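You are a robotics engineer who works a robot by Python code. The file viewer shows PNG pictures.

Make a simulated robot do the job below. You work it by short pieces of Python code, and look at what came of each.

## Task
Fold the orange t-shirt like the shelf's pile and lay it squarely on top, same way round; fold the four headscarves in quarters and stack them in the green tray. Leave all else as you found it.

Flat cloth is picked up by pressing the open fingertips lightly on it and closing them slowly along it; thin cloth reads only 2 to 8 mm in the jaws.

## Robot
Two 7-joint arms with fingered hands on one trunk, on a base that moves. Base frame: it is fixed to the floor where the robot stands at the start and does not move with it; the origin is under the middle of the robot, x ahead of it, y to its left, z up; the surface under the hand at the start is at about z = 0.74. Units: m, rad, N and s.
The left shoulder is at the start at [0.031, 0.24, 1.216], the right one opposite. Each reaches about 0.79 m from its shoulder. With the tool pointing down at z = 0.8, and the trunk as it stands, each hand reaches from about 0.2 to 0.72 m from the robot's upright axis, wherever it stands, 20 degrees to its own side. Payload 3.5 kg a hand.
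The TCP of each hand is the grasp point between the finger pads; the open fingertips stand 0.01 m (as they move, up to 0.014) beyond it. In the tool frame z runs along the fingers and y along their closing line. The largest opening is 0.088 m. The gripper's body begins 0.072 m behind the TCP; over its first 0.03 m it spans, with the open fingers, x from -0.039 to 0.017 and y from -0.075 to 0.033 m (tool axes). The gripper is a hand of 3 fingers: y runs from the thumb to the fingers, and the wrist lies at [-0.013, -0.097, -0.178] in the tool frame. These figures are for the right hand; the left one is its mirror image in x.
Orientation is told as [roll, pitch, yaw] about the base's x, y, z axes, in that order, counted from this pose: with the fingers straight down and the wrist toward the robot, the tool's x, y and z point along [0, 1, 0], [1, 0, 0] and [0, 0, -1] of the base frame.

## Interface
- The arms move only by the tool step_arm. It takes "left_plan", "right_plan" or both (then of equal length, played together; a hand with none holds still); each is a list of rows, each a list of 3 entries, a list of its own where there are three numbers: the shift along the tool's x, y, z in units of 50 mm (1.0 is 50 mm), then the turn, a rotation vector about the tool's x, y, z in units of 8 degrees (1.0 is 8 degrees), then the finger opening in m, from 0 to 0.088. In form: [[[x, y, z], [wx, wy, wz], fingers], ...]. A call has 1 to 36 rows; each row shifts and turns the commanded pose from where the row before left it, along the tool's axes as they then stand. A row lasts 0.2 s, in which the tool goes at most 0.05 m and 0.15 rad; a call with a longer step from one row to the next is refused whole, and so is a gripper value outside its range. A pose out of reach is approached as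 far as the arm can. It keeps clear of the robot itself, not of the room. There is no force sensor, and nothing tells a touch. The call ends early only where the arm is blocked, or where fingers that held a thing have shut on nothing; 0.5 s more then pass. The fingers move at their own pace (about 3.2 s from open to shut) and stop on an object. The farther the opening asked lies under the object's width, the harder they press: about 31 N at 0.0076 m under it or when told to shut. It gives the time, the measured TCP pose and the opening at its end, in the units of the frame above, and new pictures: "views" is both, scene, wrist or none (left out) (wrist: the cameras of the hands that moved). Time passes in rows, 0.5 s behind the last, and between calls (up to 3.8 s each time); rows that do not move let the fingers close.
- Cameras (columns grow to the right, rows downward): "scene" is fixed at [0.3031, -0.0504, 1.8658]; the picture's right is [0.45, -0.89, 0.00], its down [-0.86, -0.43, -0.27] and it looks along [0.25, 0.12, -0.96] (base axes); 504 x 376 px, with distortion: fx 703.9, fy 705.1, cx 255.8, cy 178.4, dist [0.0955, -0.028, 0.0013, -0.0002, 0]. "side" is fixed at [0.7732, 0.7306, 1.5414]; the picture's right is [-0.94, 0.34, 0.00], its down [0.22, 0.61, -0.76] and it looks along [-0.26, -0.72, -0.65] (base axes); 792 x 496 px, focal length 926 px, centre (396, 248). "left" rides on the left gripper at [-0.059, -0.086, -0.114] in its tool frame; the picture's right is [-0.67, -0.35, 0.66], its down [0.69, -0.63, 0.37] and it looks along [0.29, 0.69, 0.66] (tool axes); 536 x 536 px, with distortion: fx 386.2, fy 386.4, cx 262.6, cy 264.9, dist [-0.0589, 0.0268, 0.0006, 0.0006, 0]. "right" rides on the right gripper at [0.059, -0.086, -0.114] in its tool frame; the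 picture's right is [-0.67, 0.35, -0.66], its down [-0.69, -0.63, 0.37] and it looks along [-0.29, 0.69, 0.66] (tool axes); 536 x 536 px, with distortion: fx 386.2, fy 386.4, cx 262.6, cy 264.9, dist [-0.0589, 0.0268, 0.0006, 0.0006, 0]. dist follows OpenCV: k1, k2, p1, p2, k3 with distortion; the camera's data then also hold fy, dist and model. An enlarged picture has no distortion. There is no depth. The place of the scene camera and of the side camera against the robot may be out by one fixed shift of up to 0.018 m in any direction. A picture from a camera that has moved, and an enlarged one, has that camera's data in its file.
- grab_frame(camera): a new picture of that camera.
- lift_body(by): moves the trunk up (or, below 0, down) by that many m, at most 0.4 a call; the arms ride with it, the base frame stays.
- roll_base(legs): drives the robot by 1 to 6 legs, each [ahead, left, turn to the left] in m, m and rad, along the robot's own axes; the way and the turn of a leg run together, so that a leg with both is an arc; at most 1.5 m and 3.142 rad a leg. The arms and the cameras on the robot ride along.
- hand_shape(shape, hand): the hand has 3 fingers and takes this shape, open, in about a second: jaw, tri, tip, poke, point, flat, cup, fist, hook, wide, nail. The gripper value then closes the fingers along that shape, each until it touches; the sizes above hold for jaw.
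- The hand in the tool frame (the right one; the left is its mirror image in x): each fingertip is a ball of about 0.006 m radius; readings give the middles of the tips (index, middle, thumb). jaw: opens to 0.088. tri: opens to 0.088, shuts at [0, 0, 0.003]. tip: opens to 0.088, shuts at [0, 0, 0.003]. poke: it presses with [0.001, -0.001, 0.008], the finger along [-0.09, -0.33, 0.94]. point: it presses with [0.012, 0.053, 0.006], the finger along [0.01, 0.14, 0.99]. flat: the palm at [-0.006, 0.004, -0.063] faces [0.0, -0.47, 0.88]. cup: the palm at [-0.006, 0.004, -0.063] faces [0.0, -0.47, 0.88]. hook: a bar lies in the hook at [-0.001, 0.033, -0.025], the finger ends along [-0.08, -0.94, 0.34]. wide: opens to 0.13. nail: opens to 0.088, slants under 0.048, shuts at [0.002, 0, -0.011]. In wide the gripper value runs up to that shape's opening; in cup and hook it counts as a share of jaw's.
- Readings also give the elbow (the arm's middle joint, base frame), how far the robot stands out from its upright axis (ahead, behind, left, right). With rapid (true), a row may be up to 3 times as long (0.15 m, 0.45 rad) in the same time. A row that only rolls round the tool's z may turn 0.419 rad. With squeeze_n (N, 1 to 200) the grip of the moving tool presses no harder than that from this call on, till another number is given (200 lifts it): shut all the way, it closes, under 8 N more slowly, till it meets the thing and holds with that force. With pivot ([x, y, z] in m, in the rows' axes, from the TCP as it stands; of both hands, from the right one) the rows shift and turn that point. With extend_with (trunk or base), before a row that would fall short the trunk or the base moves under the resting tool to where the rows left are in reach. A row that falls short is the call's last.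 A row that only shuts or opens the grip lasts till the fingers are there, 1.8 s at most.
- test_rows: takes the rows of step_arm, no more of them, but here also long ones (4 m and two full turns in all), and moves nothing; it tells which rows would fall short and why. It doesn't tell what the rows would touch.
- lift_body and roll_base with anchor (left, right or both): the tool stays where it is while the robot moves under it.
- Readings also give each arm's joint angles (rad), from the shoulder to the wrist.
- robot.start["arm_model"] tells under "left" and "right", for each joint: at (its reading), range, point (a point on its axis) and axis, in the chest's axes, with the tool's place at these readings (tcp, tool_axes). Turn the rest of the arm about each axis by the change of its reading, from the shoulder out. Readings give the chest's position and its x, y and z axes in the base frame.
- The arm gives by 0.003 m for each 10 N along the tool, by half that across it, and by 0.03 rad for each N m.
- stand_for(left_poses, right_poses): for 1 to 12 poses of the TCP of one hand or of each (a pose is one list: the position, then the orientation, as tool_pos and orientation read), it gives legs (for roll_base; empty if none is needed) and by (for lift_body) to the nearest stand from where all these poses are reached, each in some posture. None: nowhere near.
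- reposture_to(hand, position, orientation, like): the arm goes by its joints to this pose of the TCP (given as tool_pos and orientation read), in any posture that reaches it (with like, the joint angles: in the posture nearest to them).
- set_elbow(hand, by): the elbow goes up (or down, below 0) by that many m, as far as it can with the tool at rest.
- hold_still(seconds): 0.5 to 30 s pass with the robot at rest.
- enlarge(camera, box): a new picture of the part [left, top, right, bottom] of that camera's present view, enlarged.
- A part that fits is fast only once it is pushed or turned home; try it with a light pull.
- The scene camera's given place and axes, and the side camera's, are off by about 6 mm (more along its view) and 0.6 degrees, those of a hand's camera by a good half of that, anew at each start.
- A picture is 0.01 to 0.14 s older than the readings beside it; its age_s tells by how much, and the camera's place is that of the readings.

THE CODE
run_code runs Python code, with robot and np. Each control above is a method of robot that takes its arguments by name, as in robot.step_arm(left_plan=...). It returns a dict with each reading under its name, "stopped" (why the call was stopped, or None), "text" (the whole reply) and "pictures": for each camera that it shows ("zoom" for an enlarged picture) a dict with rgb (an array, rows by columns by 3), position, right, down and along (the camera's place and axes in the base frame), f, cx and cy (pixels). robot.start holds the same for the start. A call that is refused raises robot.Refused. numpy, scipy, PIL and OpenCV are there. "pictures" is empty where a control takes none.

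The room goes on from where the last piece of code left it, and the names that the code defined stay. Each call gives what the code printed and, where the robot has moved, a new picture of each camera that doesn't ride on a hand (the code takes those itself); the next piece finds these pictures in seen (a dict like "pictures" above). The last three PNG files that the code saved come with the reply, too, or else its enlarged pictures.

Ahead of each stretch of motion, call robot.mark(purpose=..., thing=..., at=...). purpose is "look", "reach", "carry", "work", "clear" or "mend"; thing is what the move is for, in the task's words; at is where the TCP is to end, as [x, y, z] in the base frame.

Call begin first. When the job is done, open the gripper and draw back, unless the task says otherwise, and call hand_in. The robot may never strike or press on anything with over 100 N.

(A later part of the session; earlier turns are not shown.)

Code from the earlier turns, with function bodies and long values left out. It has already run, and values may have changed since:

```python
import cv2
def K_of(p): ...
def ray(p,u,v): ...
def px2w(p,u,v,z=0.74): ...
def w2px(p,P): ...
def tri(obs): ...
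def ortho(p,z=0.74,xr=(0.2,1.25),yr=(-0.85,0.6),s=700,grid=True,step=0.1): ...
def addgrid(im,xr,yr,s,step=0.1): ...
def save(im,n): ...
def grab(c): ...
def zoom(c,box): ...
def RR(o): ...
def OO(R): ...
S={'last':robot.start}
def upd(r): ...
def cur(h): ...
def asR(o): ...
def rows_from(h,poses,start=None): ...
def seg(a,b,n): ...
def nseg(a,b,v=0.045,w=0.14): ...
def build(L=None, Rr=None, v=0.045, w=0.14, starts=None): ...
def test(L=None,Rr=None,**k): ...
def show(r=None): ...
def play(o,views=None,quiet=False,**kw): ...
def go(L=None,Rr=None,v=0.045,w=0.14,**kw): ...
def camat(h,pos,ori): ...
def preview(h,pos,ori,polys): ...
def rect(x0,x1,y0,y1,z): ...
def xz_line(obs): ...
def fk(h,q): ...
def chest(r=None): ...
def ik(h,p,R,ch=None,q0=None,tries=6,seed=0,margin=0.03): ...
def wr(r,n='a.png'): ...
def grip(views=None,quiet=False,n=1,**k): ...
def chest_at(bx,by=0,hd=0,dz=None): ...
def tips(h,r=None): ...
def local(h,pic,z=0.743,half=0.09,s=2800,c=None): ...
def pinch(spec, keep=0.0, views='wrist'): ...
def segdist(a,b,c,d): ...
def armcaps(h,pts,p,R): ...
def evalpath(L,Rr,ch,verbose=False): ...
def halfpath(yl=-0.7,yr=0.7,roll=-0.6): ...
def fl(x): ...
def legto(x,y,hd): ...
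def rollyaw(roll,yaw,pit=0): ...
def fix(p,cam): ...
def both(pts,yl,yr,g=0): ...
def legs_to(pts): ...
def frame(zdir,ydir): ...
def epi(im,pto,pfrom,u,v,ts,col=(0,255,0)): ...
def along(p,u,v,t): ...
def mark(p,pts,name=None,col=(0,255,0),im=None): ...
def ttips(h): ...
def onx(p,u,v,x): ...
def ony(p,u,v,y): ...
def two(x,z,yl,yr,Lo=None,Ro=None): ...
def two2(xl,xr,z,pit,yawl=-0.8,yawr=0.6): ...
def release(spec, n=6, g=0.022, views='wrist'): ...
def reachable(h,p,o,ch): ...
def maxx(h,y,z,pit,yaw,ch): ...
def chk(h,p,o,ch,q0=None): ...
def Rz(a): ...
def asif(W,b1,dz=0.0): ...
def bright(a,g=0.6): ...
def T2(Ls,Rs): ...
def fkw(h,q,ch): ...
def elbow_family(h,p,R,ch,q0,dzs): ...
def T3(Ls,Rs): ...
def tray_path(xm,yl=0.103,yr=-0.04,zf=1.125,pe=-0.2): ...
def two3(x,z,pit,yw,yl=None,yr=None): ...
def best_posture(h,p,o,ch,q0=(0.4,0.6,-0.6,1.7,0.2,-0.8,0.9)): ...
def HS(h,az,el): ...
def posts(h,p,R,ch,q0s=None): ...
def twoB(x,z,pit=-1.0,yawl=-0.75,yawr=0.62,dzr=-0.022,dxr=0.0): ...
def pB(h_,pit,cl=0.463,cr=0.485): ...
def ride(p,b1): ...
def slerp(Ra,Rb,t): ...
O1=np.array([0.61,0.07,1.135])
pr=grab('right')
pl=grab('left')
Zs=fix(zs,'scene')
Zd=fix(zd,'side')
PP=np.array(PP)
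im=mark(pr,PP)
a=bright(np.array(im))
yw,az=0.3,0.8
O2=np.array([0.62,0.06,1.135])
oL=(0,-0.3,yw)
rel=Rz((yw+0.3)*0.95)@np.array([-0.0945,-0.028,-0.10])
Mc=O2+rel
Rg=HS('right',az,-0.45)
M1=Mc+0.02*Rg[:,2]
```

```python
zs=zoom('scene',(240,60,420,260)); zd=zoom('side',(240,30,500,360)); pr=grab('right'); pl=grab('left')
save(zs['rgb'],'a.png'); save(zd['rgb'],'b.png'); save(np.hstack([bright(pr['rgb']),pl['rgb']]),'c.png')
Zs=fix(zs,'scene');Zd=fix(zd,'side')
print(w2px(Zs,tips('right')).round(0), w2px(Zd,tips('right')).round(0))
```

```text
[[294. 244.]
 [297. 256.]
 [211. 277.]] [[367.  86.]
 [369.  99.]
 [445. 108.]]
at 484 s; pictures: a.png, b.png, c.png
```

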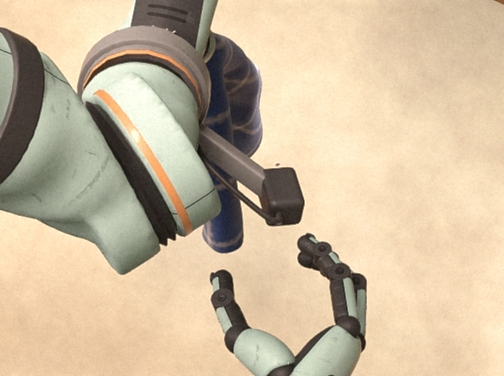

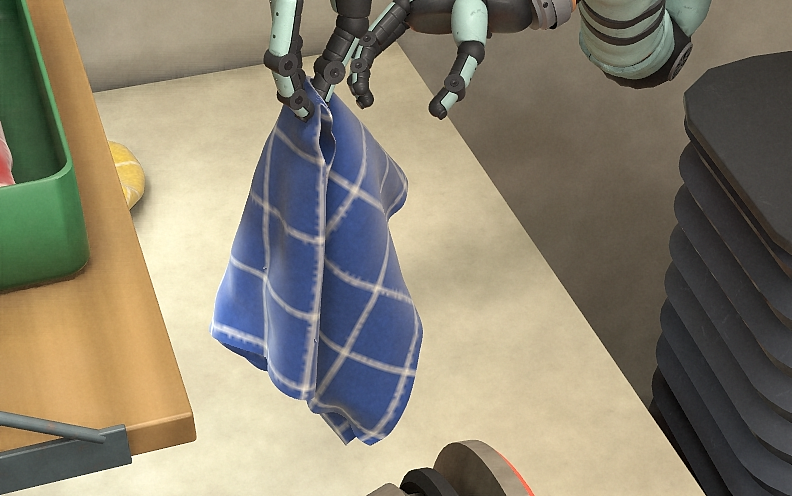

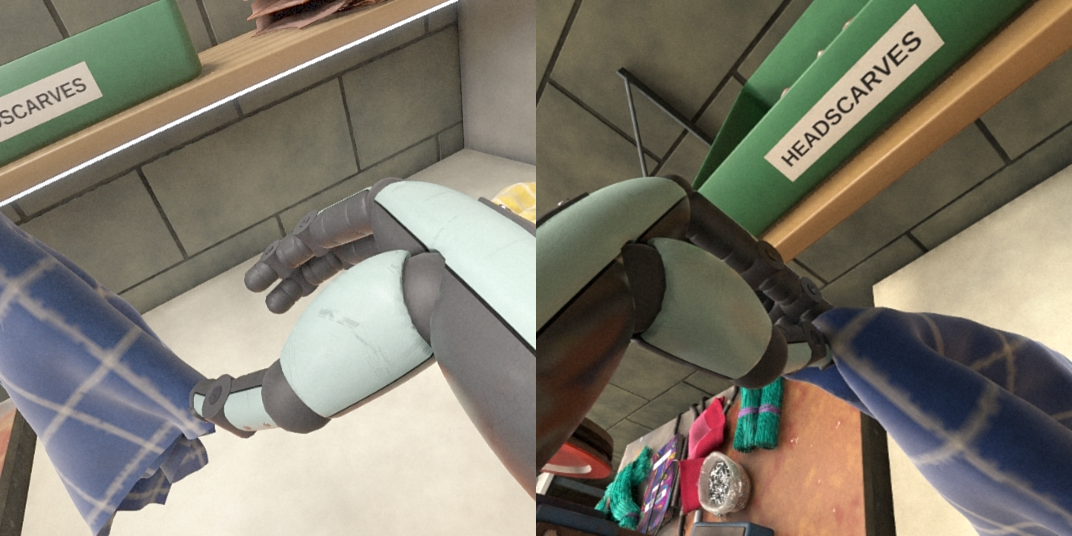

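```python
zr=zoom('right',(0,200,300,536)); zl=zoom('left',(260,280,536,536))
save(bright(zr['rgb']),'a.png'); save(bright(zl['rgb']),'b.png')
zs2=zoom('scene',(290,150,400,240)); save(bright(zs2['rgb']),'c.png'); Zs2=fix(zs2,'scene')
print(w2px(Zs2,tips('right')).round(0))
pred=O2+(PP-O1)@Rz(0.57).T; print(pred.round(3)); print(w2px(zr,pred).round(0),w2px(zl,pred).round(0),w2px(Zs2,pred).round(0),w2px(Zd,pred).round(0))
```

```text
[[283. 166.]
 [289. 193.]
 [ 97. 240.]]
[[ 0.583  0.021  1.093]
 [ 0.564 -0.004  1.054]
 [ 0.549 -0.029  1.014]]
[[100. 127.]
 [254. 214.]
 [394. 287.]] [[   364.    327.]
 [   684.    488.]
 [-10000. -10000.]] [[  78. -107.]
 [ 120.   30.]
 [ 164.  152.]] [[351. 115.]
 [369. 144.]
 [381. 170.]]
at 484 s; pictures: a.png, b.png, c.png
```

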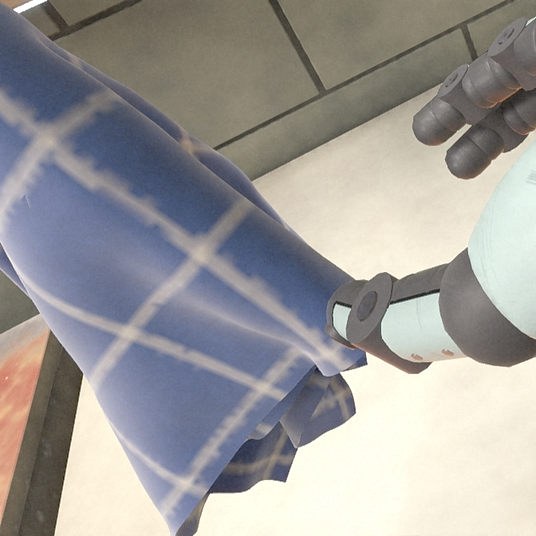

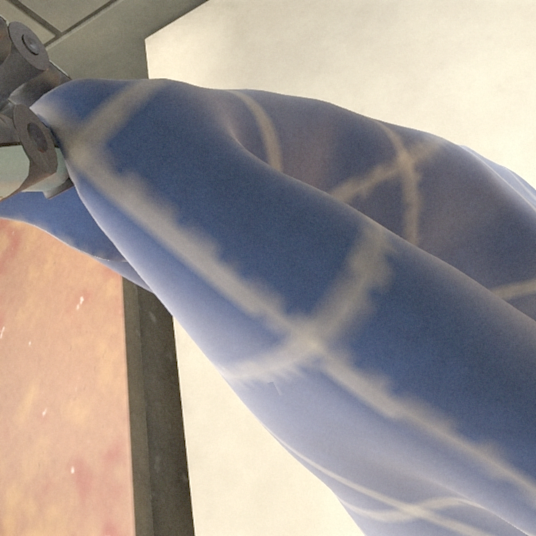

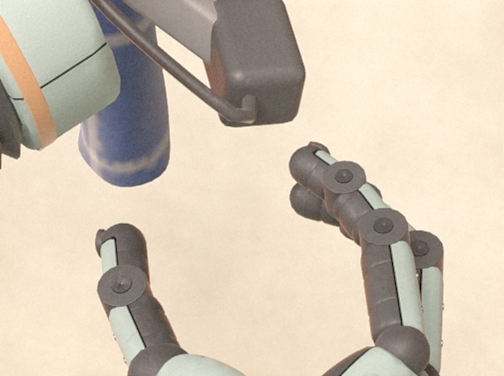

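```python
P1,e=tri([(zr,50,134),(zl,311,343)]);print(P1.round(4),e)
P1b,e=tri([(zr,50,134),(Zd,364+6,130-2)]);print(P1b.round(4),e)
P2,e=tri([(zr,202,250),(Zd,387+6,155-2)]);print(P2.round(4),e)
P3,e=tri([(zr,335,355),(Zs2,97-27,160+4)]);print(P3.round(4),e)
P3b,e=tri([(zr,335,355),(Zd,405+6,182-2)]);print(P3b.round(4),e)
# crest centre at the hem in the scene picture
print(px2w(Zs2,127-27,177+4,1.012))
```

```text
[0.58   0.0301 1.0981] [0.0014 0.0014]
[0.5779 0.0346 1.0951] [0.0049 0.0049]
[0.555  0.0128 1.0559] [0.0019 0.0019]
[ 0.5311 -0.0066  1.0199] [0.0004 0.0004]
[ 0.5348 -0.0063  1.0165] [0.0005 0.0005]
[ 0.5324 -0.0161  1.012 ]
at 484 s; pictures: none, as the robot has not moved
```

```python
Rg=HS('right',0.63,-0.5); Mg=np.array([0.548,-0.0015,1.037])+0.018*Rg[:,2]; print(Mg)
Rw=[(Mg-0.04*Rg[:,2],Rg,0.044),(Mg,Rg,0.044)]
t=T3(None,Rw); print(t)
if t.startswith('every'):
    robot.mark(purpose='reach',thing='blue headscarf (lower end of the centre line)',at=[float(x) for x in Mg])
    a=cur('right'); ps=seg(a,Rw[0],3)+seg(Rw[0],Rw[1],4)+[Rw[1]]+seg(Rw[1],(Mg,Rg,0.0),8)+[(Mg,Rg,0.0)]*3
    r=play({'right':ps},views='wrist'); save(bright(r['pictures']['right']['rgb']),'a.png'); print(ttips('right'))
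```

```text
[0.5608 0.0078 1.0284]
every row is in reach
t 489.8 stopped None base [0.1034, 0.0021, -0.1] chest [0.0951, 0.0013, 1.2157] travel [-0.292, 0.163]
  left [0.6198, 0.0606, 1.1349] [0.0, -0.3, 0.295] w 0.0 elb [0.382, 0.231, 1.462] q [2.459, 0.691, -2.234, 2.012, 1.604, -1.326, 2.594]
  right [0.5612, 0.0079, 1.0276] [1.065, -0.005, -0.941] w 0.0 elb [0.247, -0.213, 0.943] q [0.476, -0.03, -0.822, 2.019, -0.068, -1.841, 2.611]
[[ 0.0052 -0.0009  0.0016]
 [-0.0106  0.0011  0.0032]
 [-0.0024 -0.0099  0.0026]]
at 490 s; pictures: scene, side, a.png
```

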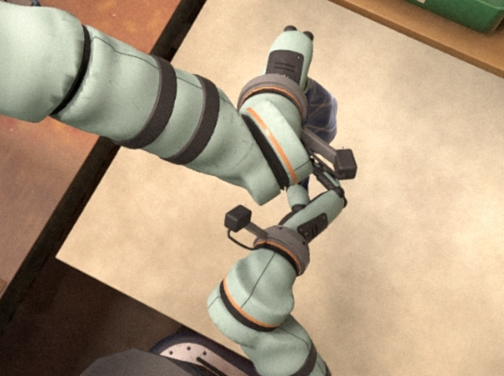

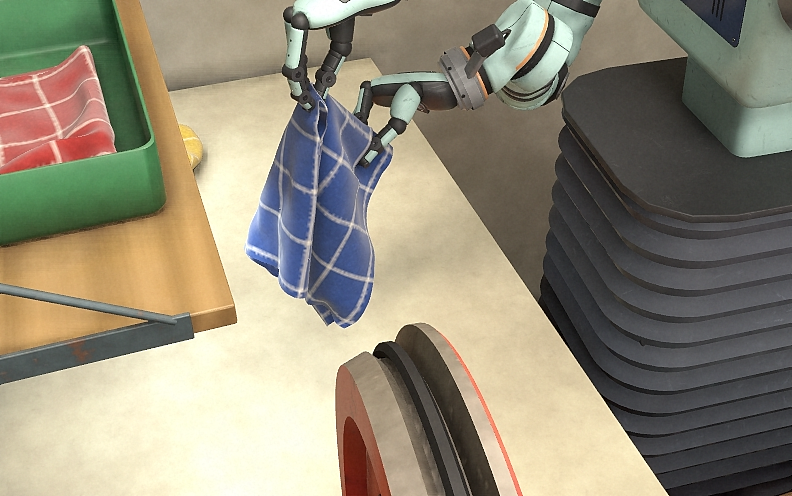

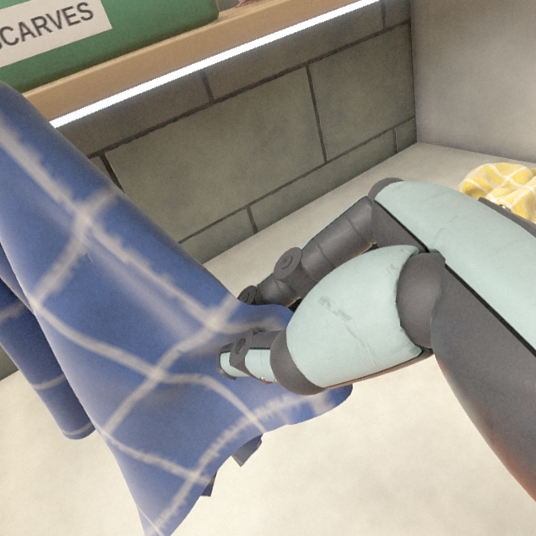

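```python
show()
def pair(c,dirv,d):
    c=np.array(c,float);u=np.array(dirv,float);u/=np.linalg.norm(u);return c+u*d/2,c-u*d/2
pl0,Rl0,_=cur('left');pr0,Rr0,_=cur('right')
c0=(pl0+pr0)/2;u0=(pl0-pr0);d0=np.linalg.norm(u0);u0/=d0;print(c0,u0,d0)
c1=np.array([0.635,0.005,1.13]);u1=np.array([0,1.0,0]);d1=0.143
Rl1=asR((0,-0.75,-0.45));Rr1=asR((0,-0.75,0.55))
Lw=[];Rw=[]
for t in (0.25,0.5,0.75,1.0):
    a,b=pair(c0+(c1-c0)*t,u0*(1-t)+u1*t,d0+(d1-d0)*t)
    Lw.append((a,slerp(Rl0,Rl1,t),0));Rw.append((b,slerp(Rr0,Rr1,t),0))
Lw+=[((0.635,0.09,1.27),(0,-0.95,-0.45),0),((0.64,0.10,1.41),(0,-1.1,-0.42),0)]
Rw+=[((0.635,-0.053,1.27),(0,-0.95,0.52),0),((0.64,-0.043,1.41),(0,-1.1,0.48),0)]
print(T3(Lw[:4],Rw[:4]));print(T3(Lw,Rw));_=evalpath(Lw,Rw,chest(),True)
```

```text
t 489.8 stopped None base [0.1034, 0.0021, -0.1] chest [0.0951, 0.0013, 1.2157] travel [-0.292, 0.163]
  left [0.6198, 0.0606, 1.1349] [0.0, -0.3, 0.295] w 0.0 elb [0.382, 0.231, 1.462] q [2.459, 0.691, -2.234, 2.012, 1.604, -1.326, 2.594]
  right [0.5612, 0.0079, 1.0276] [1.065, -0.005, -0.941] w 0.0 elb [0.247, -0.213, 0.943] q [0.476, -0.03, -0.822, 2.019, -0.068, -1.841, 2.611]
[0.5905 0.0343 1.0813] [0.4402 0.3958 0.806 ] 0.13313354197947258
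every row is in reach
every row is in reach
(np.float64(0.0), np.float64(0.0), np.float64(0.051)) [0.39 0.27 1.46] [ 0.29 -0.29  0.97] [ 2.43  0.8  -2.26  2.13  1.26 -1.28  2.64] [ 0.61  0.23 -0.85  2.1   0.06 -1.71  2.37]
(np.float64(0.0), np.float64(0.0), np.float64(0.04)) [0.39 0.31 1.44] [ 0.32 -0.36  1.02] [ 2.37  0.92 -2.3   2.23  0.88 -1.26  2.69] [ 0.78  0.51 -0.88  2.15  0.2  -1.5   2.12]
(np.float64(0.0), np.float64(0.0), np.float64(0.07)) [0.39 0.34 1.42] [ 0.35 -0.41  1.1 ] [ 2.27  1.03 -2.32  2.28  0.5  -1.23  2.7 ] [ 0.98  0.76 -0.95  2.13  0.31 -1.19  1.84]
(np.float64(0.0), np.float64(0.0), np.float64(0.093)) [0.4  0.37 1.39] [ 0.36 -0.44  1.18] [ 2.17  1.11 -2.33  2.27  0.11 -1.16  2.72] [ 1.22  0.94 -1.08  2.05  0.42 -0.83  1.5 ]
(np.float64(0.0), np.float64(0.0), np.float64(0.093)) [0.33 0.41 1.43] [ 0.37 -0.43  1.23] [ 2.48  1.31 -2.34  2.29  0.14 -1.    2.62] [ 1.4   0.95 -0.95  2.07  0.52 -0.94  1.55]
(np.float64(0.0), np.float64(0.0), np.float64(0.093)) [0.28 0.41 1.46] [ 0.38 -0.4   1.3 ] [ 2.76  1.35 -2.35  2.14  0.28 -0.8   2.45] [ 1.65  0.92 -0.88  1.91  0.67 -0.99  1.52]
at 490 s; pictures: scene, side
```

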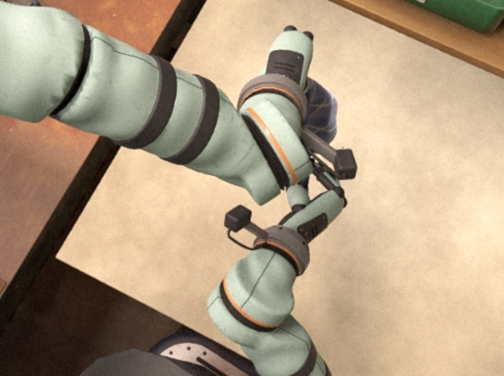

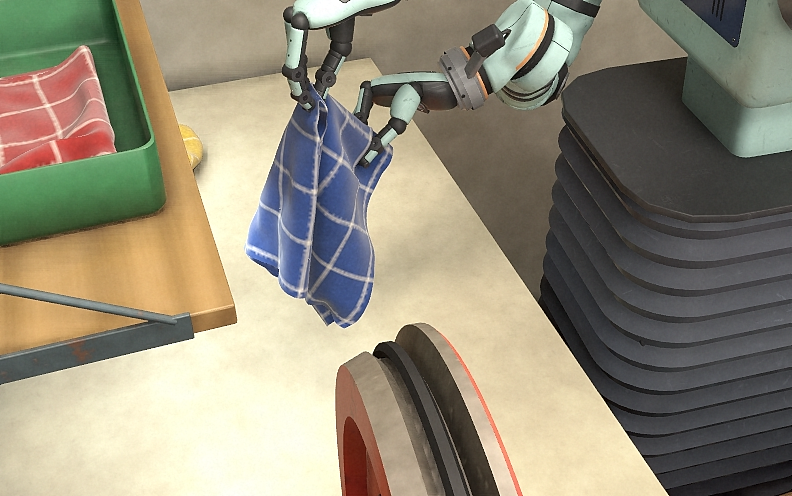

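```python
Lw=[];Rw=[]
for t in (0.2,0.4,0.6,0.8,1.0):
    a,b=pair(c0+(c1-c0)*t,u0*(1-t)+u1*t,d0+(d1-d0)*t)
    Lw.append((a,slerp(Rl0,Rl1,min(1,1.6*t)),0));Rw.append((b,slerp(Rr0,Rr1,t),0))
    cl=a+Lw[-1][1]@[-0.059,-0.086,-0.114];cr=b+Rw[-1][1]@[0.059,-0.086,-0.114];print(cl.round(3),cr.round(3),np.linalg.norm(cl-cr).round(3))
print(T3(Lw,Rw));print(evalpath(Lw,Rw,chest()))
```

```text
[0.503 0.004 1.208] [0.45  0.019 1.131] 0.095
[0.487 0.043 1.189] [ 0.451 -0.005  1.131] 0.083
[0.48  0.083 1.165] [ 0.458 -0.032  1.136] 0.121
[0.481 0.088 1.158] [ 0.469 -0.061  1.144] 0.15
[0.483 0.085 1.155] [ 0.484 -0.09   1.155] 0.174
every row is in reach
[(np.float64(0.0), np.float64(0.0), np.float64(0.043)), (np.float64(0.0), np.float64(0.0), np.float64(0.032)), (np.float64(0.0), np.float64(0.0), np.float64(0.07)), (np.float64(0.0), np.float64(0.0), np.float64(0.091)), (np.float64(0.0), np.float64(0.0), np.float64(0.093))]
at 490 s; pictures: scene, side
```

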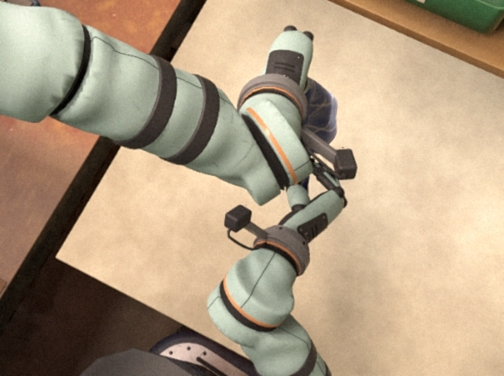

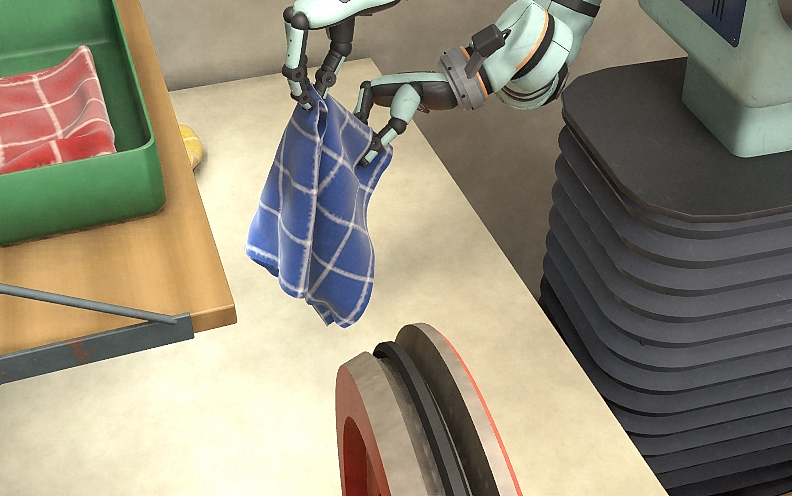

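```python
Lw=[];Rw=[]
for t in (0.2,0.4,0.6,0.8,1.0):
    a,b=pair(c0+(c1-c0)*t,u0*(1-t)+u1*t,d0+(d1-d0)*t)
    Lw.append((a,(0,-0.3-0.45*t*t,0.295-0.745*min(1,1.5*t)),0));Rw.append((b,slerp(Rr0,Rr1,t),0))
t=T3(Lw,Rw);ev=evalpath(Lw,Rw,chest());print(t,ev)
if t.startswith('every') and min(e[2] for e in ev)>0.03:
    robot.mark(purpose='work',thing='blue headscarf (second fold)',at=[0.635,0.076,1.13])
    r=go(Lw,Rw,v=0.025,w=0.1,views='wrist')
    save(np.hstack([bright(r['pictures']['left']['rgb']),bright(r['pictures']['right']['rgb'])]),'a.png')
```

```text
every row is in reach [(np.float64(0.0), np.float64(0.0), np.float64(0.06)), (np.float64(0.0), np.float64(0.0), np.float64(0.053)), (np.float64(0.0), np.float64(0.0), np.float64(0.076)), (np.float64(0.0), np.float64(0.0), np.float64(0.091)), (np.float64(0.0), np.float64(0.0), np.float64(0.093))]
t 494.3 stopped None base [0.1034, 0.0021, -0.1] chest [0.0956, 0.0011, 1.2165] travel [-0.292, 0.163]
  left [0.6345, 0.0747, 1.1304] [-0.011, -0.749, -0.447] w 0.0 elb [0.394, 0.409, 1.341] q [1.89, 1.243, -1.972, 2.281, 0.185, -1.107, 2.412]
  right [0.6349, -0.0645, 1.1302] [0.01, -0.754, 0.543] w 0.0 elb [0.354, -0.436, 1.18] q [1.208, 0.932, -1.068, 2.054, 0.422, -0.843, 1.494]
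at 495 s; pictures: scene, side, a.png
```

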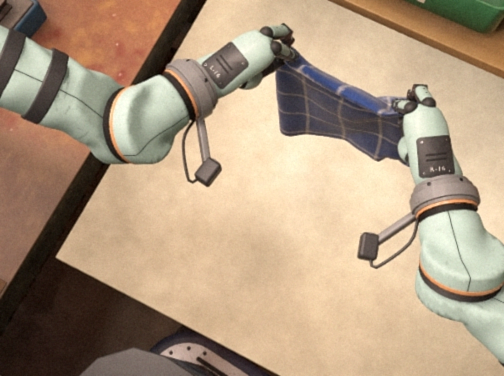

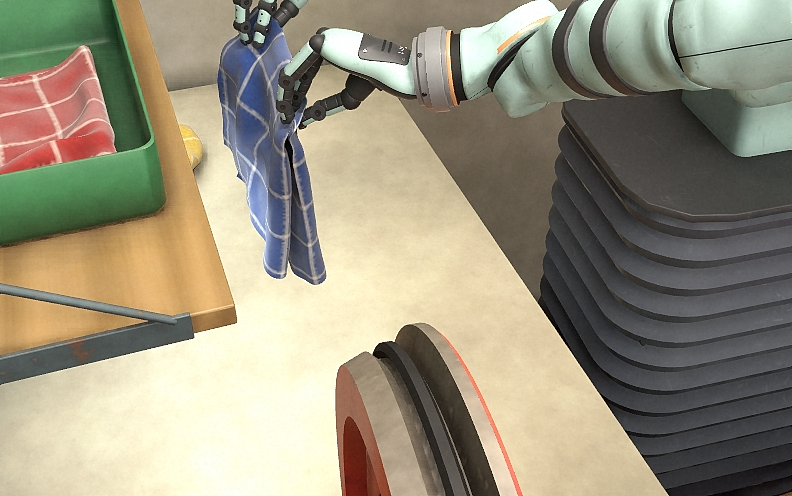

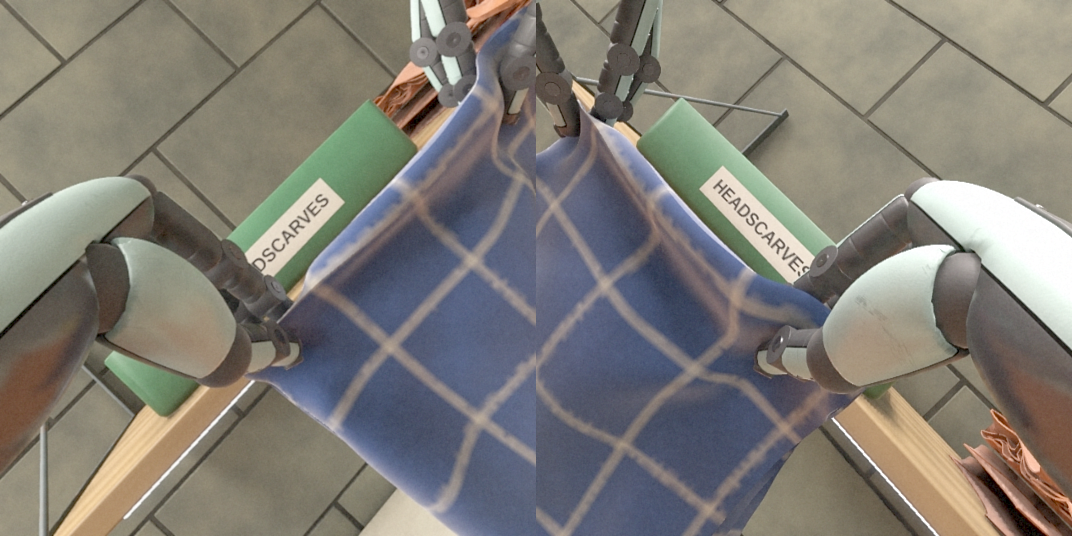

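```python
zs=zoom('scene',(250,20,450,190)); zd=zoom('side',(180,0,380,300))
save(bright(zs['rgb']),'a.png'); save(zd['rgb'],'b.png')
Zd=fix(zd,'side')
Lw=[((0.635,0.09,1.27),(0,-0.95,-0.45),0),((0.645,0.10,1.40),(0,-1.1,-0.42),0)]
Rw=[((0.635,-0.053,1.27),(0,-0.95,0.52),0),((0.645,-0.043,1.40),(0,-1.1,0.48),0)]
print(T3(Lw,Rw))
b2=(0.145,0.034,0.0)
print([ride(w[0],b2).round(3) for w in (Lw[-1],Rw[-1])])
```

```text
every row is in reach
[array([0.674, 0.185, 1.4  ]), array([0.688, 0.043, 1.4  ])]
at 496 s; pictures: scene, side, a.png, b.png
```

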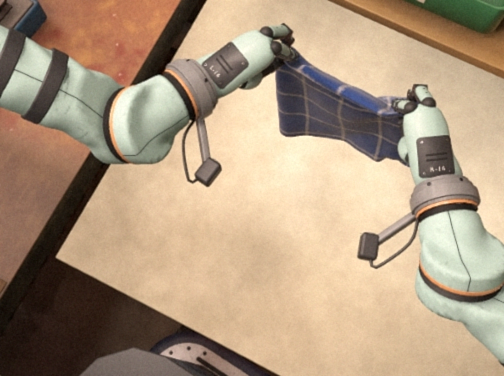

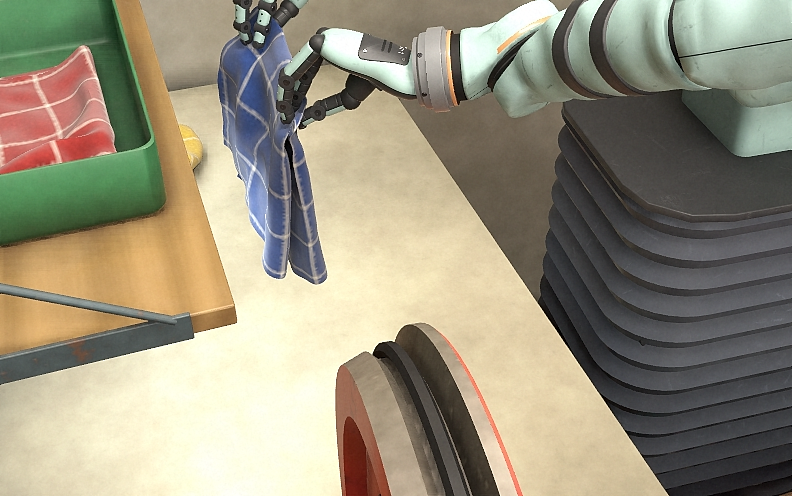

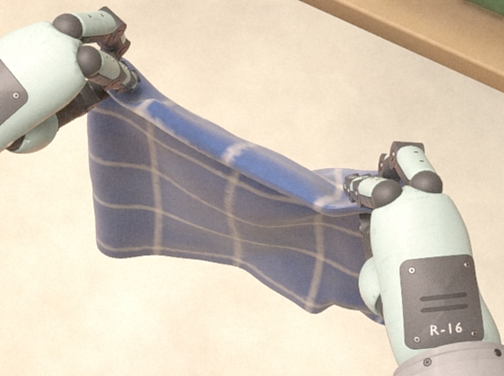

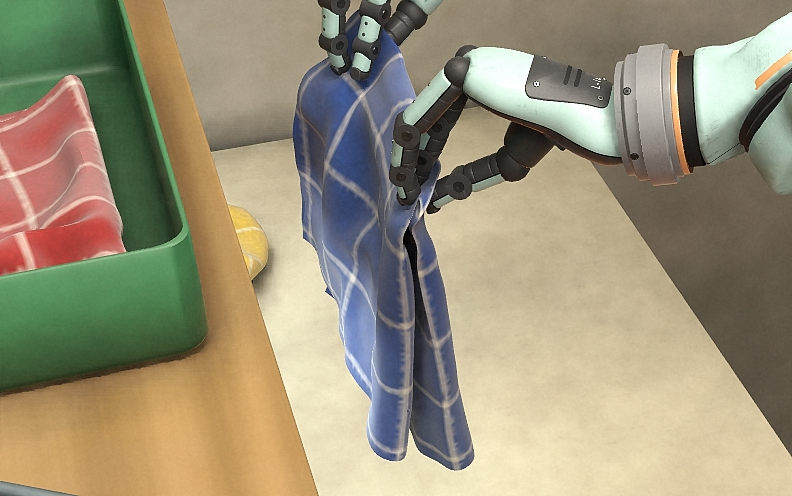

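```python
pts=[(0.645,0.09,0.93),(0.645,-0.01,0.93),(0.645,-0.06,0.93),(0.645,-0.11,0.93),(0.66,-0.11,0.93),(0.645,-0.11,1.13)]
print(w2px(Zd,pts).round(0)); print(w2px(fix(zs,'scene'),pts).round(0))
pr=grab('right');pl=grab('left')
print(w2px(pr,pts).round(0),w2px(pl,pts).round(0))
zd2=zoom('side',(205,90,305,230)); save(bright(zd2['rgb']),'a.png'); print(w2px(fix(zd2,'side'),pts).round(0))
zr=zoom('right',(130,290,376,536)); save(bright(zr['rgb'],0.45),'b.png')
```

```text
[[438. 498.]
 [395. 394.]
 [376. 347.]
 [358. 304.]
 [336. 309.]
 [325.  30.]]
[[ 78. 192.]
 [220. 258.]
 [292. 292.]
 [365. 327.]
 [375. 306.]
 [444. 211.]]
[[-10000. -10000.]
 [-10000. -10000.]
 [-10000. -10000.]
 [-10000. -10000.]
 [-10000. -10000.]
 [   334.    423.]] [[-10000. -10000.]
 [-10000. -10000.]
 [-10000. -10000.]
 [-10000. -10000.]
 [-10000. -10000.]
 [   518.     67.]]
[[ 575.  748.]
 [ 482.  525.]
 [ 441.  426.]
 [ 403.  333.]
 [ 356.  343.]
 [ 332. -255.]]
at 496 s; pictures: a.png, b.png
```

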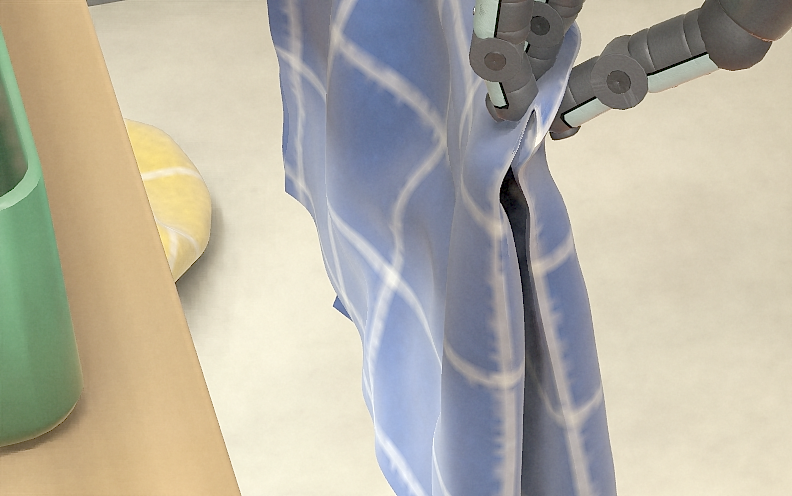

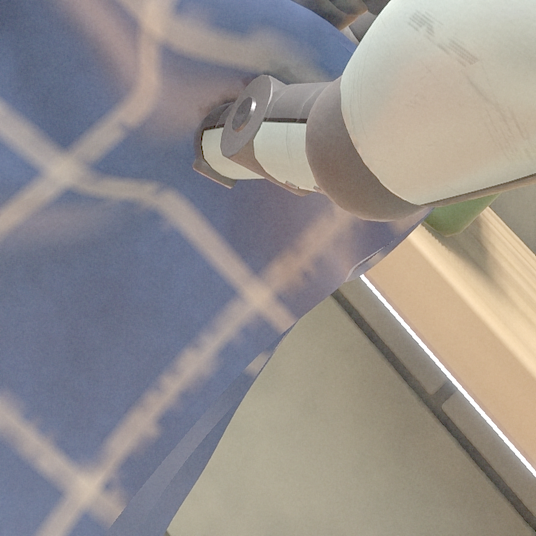

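```python
b2=(0.143,0.034,0.0)
def unride(p,b1):
    b0=S['last']['robot x, y, heading']
    return Rz(b0[2]-b1[2])@(np.array(p,float)-[b1[0],b1[1],0])+[b0[0],b0[1],0]
yl,yr=0.108,-0.035
eL=unride((0.70,yl,1.41),b2);eR=unride((0.70,yr,1.41),b2);print(eL,eR)
Lw=[((0.632,0.06,1.27),(0,-0.95,-0.47),0),((0.64,0.04,1.37),(0,-1.08,-0.47),0),(eL,(0,-1.12,-0.47),0)]
Rw=[((0.628,-0.083,1.27),(0,-0.95,0.48),0),((0.63,-0.103,1.37),(0,-1.08,0.4),0),(eR,(0,-1.12,0.32),0)]
print(T3(Lw,Rw))
zf=1.138
def lay(zf,xe=0.805,ze=0.035):
    W=[(0.82,zf+0.275,-1.15,0.3),(0.95,zf+0.268,-1.15,0.2),(0.965,zf+0.205,-1.15,0.2),(0.92,zf+0.155,-0.98,0.25),(0.87,zf+0.103,-0.75,0.3),(xe,zf+ze,-0.15,0.45)]
    return [((x,yl,z),(0,p,-yw),0) for x,z,p,yw in W],[((x,yr,z),(0,p,yw+0.03),0) for x,z,p,yw in W]
Lt,Rt=lay(zf)
for k in (2,3,6): print(k,T3(Lw+asif(Lt[:k],b2),Rw+asif(Rt[:k],b2)))
```

```text
[0.665  0.0201 1.41  ] [ 0.6507 -0.1222  1.41  ]
every row is in reach
2 right hand would fall short: row 15 (row 15: the arm is stretched; short by 0.003 m and 0.0 rad; no clear posture reaches the last
3 left hand would fall short: row 17 (row 17: the arm is stretched; short by 0.011 m and 0.0 rad; the last pose is in reach with the | right hand would fall short: row 15 (row 15: the arm is stretched; short by 0.003 m and 0.0 rad; the last pose is in reach with th
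6 left hand would fall short: row 17 (row 17: the arm is stretched; short by 0.011 m and 0.0 rad; another posture of the arm reaches | right hand would fall short: row 15 (row 15: the arm is stretched; short by 0.003 m and 0.0 rad; another posture of the arm reache
at 496 s; pictures: scene, side
```

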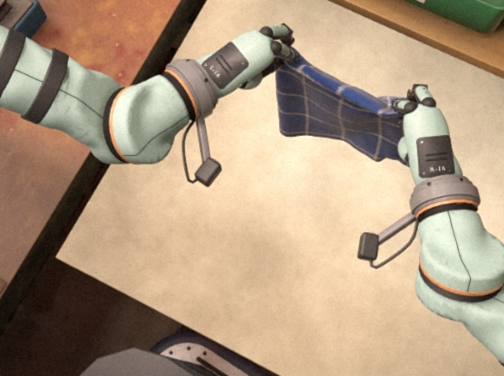

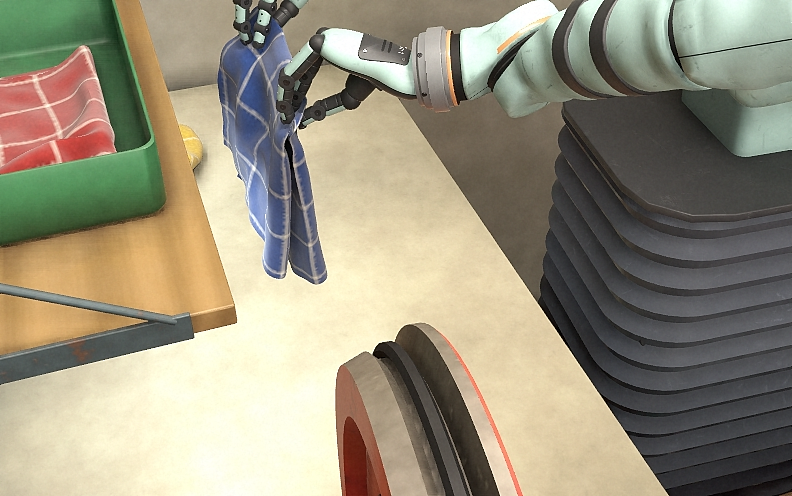

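```python
robot.mark(purpose='carry',thing='blue headscarf to the green tray',at=[0.805,yl,1.173])
r=go(Lw,Rw,v=0.035,quiet=True)
if not r['stopped']:
    r=upd(robot.roll_base(legs=[legto(*b2)])); show(r)
Lt,Rt=lay(zf)
for k in (2,3,6): print(k,T3(Lt[:k],Rt[:k]))
pl=grab('left');pr=grab('right');save(np.hstack([bright(pl['rgb']),bright(pr['rgb'])]),'a.png')
```

```text
t 500.0 stopped None base [0.1425, 0.0366, 0.004] chest [0.1408, 0.0377, 1.2162] travel [-0.292, 0.163]
  left [0.7067, 0.1148, 1.4065] [-0.005, -1.117, -0.361] w 0.0 elb [0.359, 0.435, 1.428] q [2.314, 1.206, -1.806, 1.997, 0.436, -0.927, 2.241]
  right [0.7065, -0.0262, 1.4083] [-0.012, -1.112, 0.436] w 0.0 elb [0.433, -0.377, 1.293] q [1.583, 1.065, -0.838, 1.969, 0.667, -1.045, 1.541]
2 every row is in reach
3 every row is in reach
6 every row is in reach
at 502 s; pictures: scene, side, a.png
```

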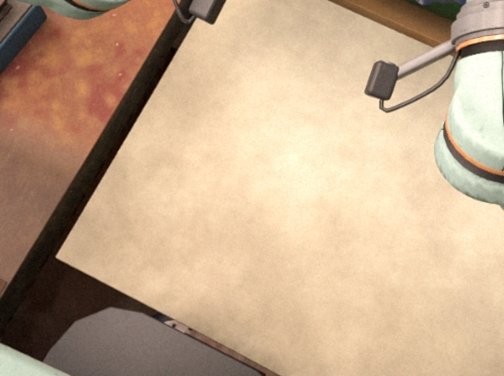

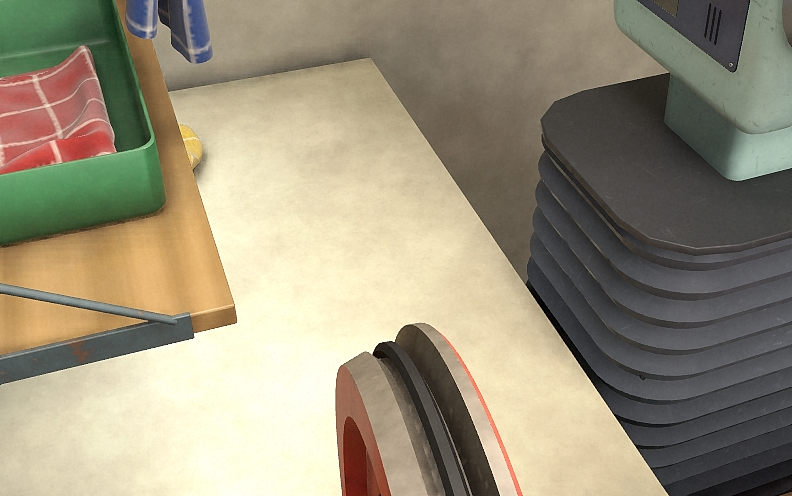

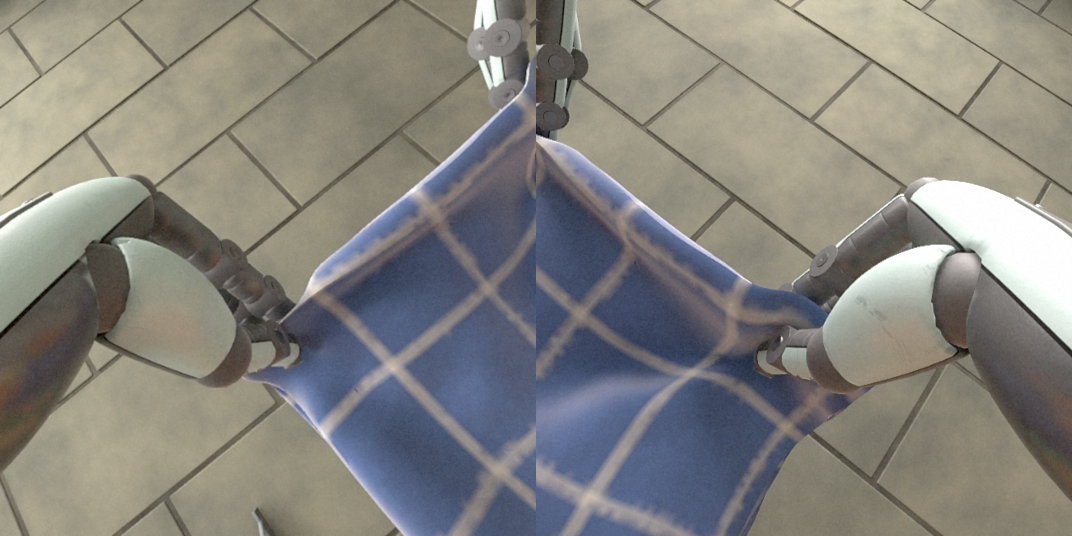

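```python
zd=zoom('side',(90,0,250,100)); save(zd['rgb'],'a.png'); sd=fix(grab('side'),'side')
def px2y(p,u,v,y):
    r=ray(p,u,v);o=np.array(p['position']);return o+r*(y-o[1])/r[1]
for uv in ((143,38),(200,62)):
    for y in (0.11,0.135,0.15): print(uv,px2y(sd,uv[0]+6,uv[1]+3,y).round(3))
```

```text
(143, 38) [0.744 0.11  1.232]
(143, 38) [0.746 0.135 1.244]
(143, 38) [0.747 0.15  1.252]
(200, 62) [0.708 0.11  1.206]
(200, 62) [0.711 0.135 1.219]
(200, 62) [0.712 0.15  1.228]
at 505 s; pictures: a.png
```

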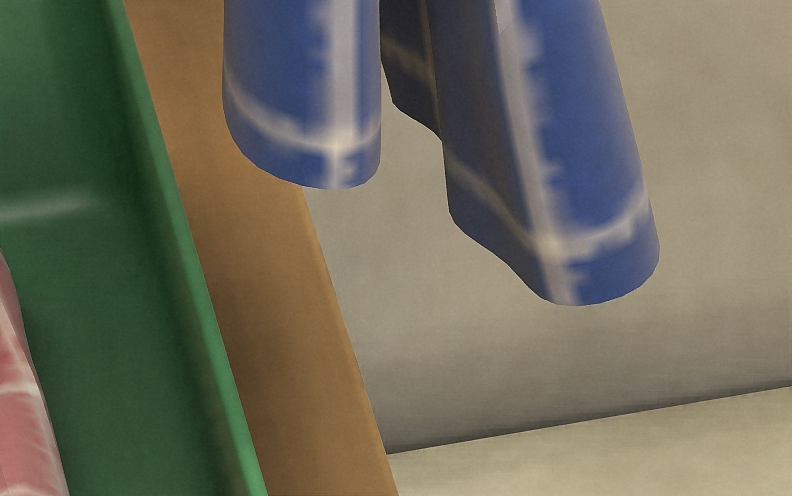

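```python
def lay(zf,xe=0.808,ze=0.036,xm=0.965):
    W=[(0.82,zf+0.27,-1.15,0.3,0.04),(xm-0.015,zf+0.25,-1.15,0.2,0.04),(xm,zf+0.198,-1.15,0.2,0.02),(xm-0.043,zf+0.15,-0.98,0.25,0.025),(0.872,zf+0.10,-0.75,0.3,0.025),(xe,zf+ze,-0.15,0.45,0.025)]
    return [((x,yl,z),(0,p,-yw),0,v) for x,z,p,yw,v in W],[((x,yr,z),(0,p,yw+0.03),0,v) for x,z,p,yw,v in W]
Lt,Rt=lay(zf); t=T3(Lt,Rt); print(t)
if t.startswith('every'):
    r=go(Lt,Rt,w=0.11,views='wrist')
    save(np.hstack([bright(r['pictures']['left']['rgb']),bright(r['pictures']['right']['rgb'])]),'a.png')
```

```text
every row is in reach
t 511.3 stopped None base [0.1423, 0.0364, 0.004] chest [0.1375, 0.0336, 1.2178] travel [-0.292, 0.163]
  left [0.8038, 0.1002, 1.1766] [0.004, -0.159, -0.452] w 0.0 elb [0.49, 0.323, 1.211] q [1.443, 0.522, -0.607, 1.164, 1.389, -1.55, 0.737]
  right [0.8041, -0.0356, 1.1772] [0.005, -0.164, 0.478] w 0.0 elb [0.475, -0.287, 1.31] q [1.772, 0.775, -1.367, 1.187, 1.791, -1.035, 0.684]
at 511 s; pictures: scene, side, a.png
```

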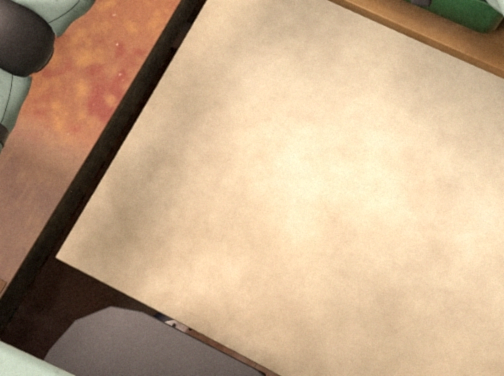

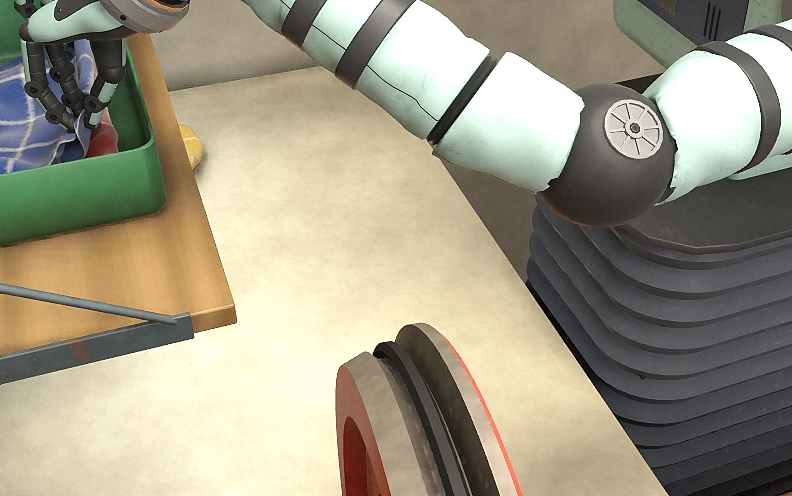

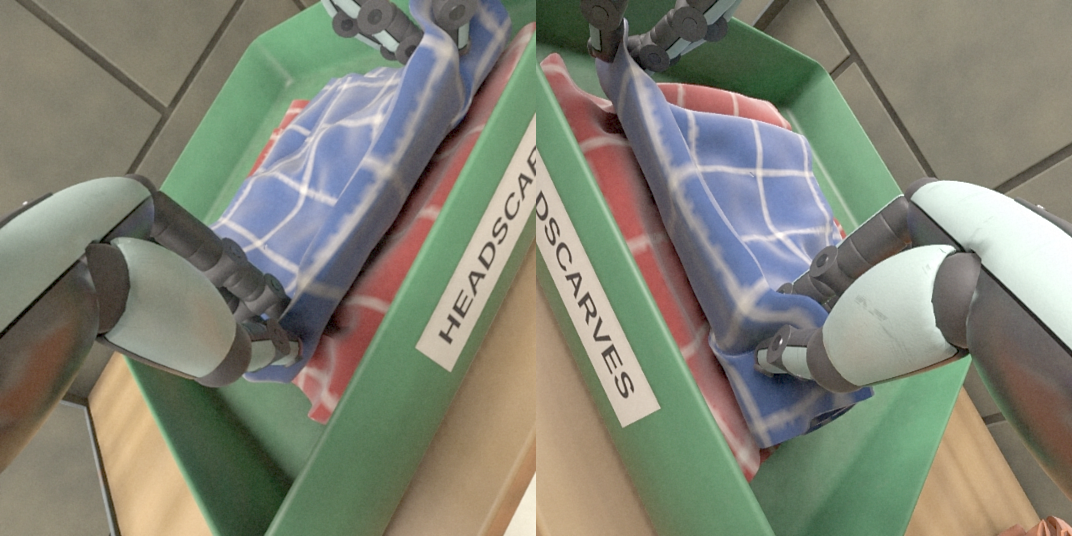

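```python
def trayview(z=1.148,n='a.png'):
    pl=grab('left');pr=grab('right')
    a=ortho(pl,z,(0.73,1.06),(-0.14,0.18),1600,True,0.05);b=ortho(pr,z,(0.73,1.06),(-0.14,0.18),1600,True,0.05)
    save(np.hstack([bright(a,0.8),bright(b,0.8)]),n);return pl,pr
pl,pr=trayview()
zd=zoom('side',(0,0,200,200)); save(zd['rgb'],'b.png')
print(tips('left').round(3),tips('right').round(3))
```

```text
[[0.804 0.094 1.174]
 [0.811 0.109 1.173]
 [0.797 0.106 1.174]] [[ 0.801 -0.03   1.174]
 [ 0.81  -0.044  1.174]
 [ 0.798 -0.041  1.173]]
at 511 s; pictures: a.png, b.png
```

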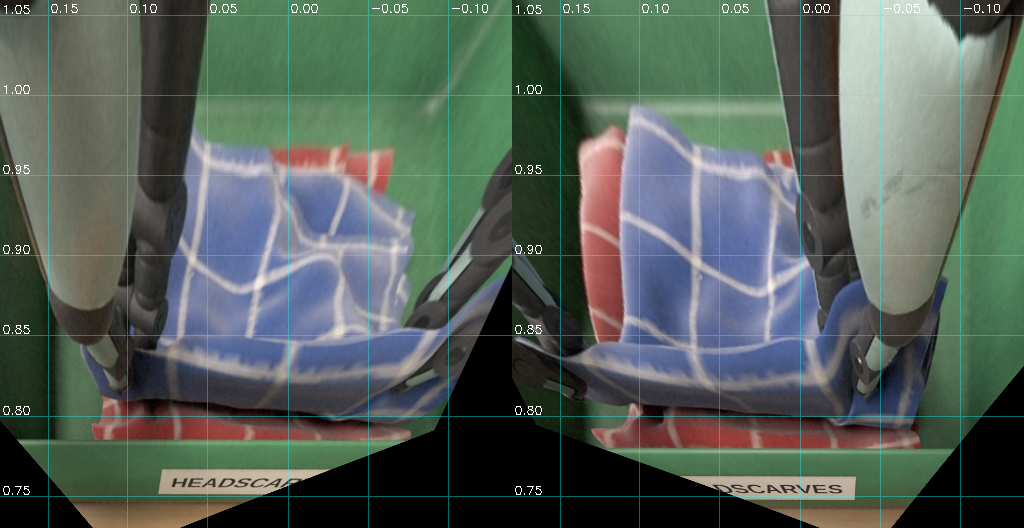

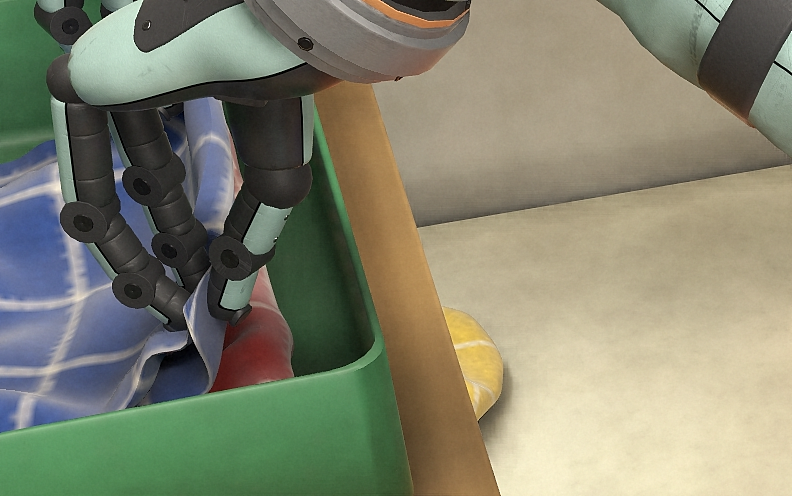

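```python
z1=zoom('left',(210,20,470,280)); z2=zoom('right',(60,40,340,320))
save(z1['rgb'],'a.png'); save(z2['rgb'],'b.png')
z3=zoom('right',(160,290,360,490)); save(bright(z3['rgb']),'c.png')
```

```text
at 511 s; pictures: a.png, b.png, c.png
```

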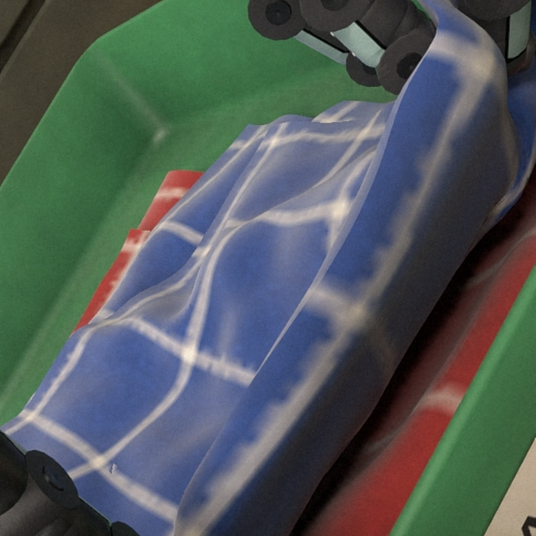

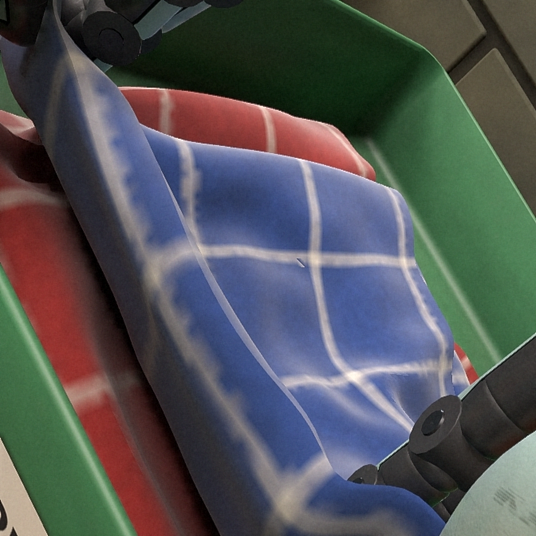

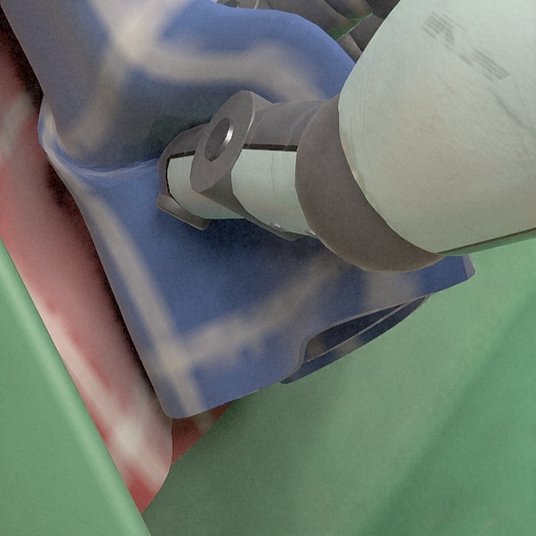

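```python
def two(W): return [((x,yl,z),(0,p,-yw),0,v) for x,z,p,yw,v in W],[((x,yr,z),(0,p,yw+0.03),0,v) for x,z,p,yw,v in W]
yl,yr=0.112,-0.032
Lt,Rt=two([(0.868,zf+0.11,-0.75,0.3,0.03),(0.918,zf+0.165,-0.98,0.25,0.03),(0.962,zf+0.212,-1.15,0.2,0.02)])
t=T3(Lt,Rt); print(t)
if t.startswith('every'):
    robot.mark(purpose='mend',thing='blue headscarf (wave in its far corner)',at=[0.795,yl,1.168])
    r=go(Lt,Rt,w=0.12,views='wrist')
    save(np.hstack([bright(r['pictures']['left']['rgb']),bright(r['pictures']['right']['rgb'])]),'a.png')
```

```text
every row is in reach
t 514.7 stopped None base [0.1423, 0.0364, 0.004] chest [0.1385, 0.0338, 1.2163] travel [-0.292, 0.163]
  left [0.9664, 0.1108, 1.3453] [0.003, -1.136, -0.204] w 0.0 elb [0.487, 0.216, 1.285] q [1.758, 0.234, -0.34, 0.22, -0.127, -0.077, 0.824]
  right [0.9652, -0.0314, 1.3486] [-0.004, -1.143, 0.236] w 0.0 elb [0.488, -0.144, 1.288] q [1.785, 0.26, -0.681, 0.199, -0.389, -0.049, 1.419]
at 515 s; pictures: scene, side, a.png
```

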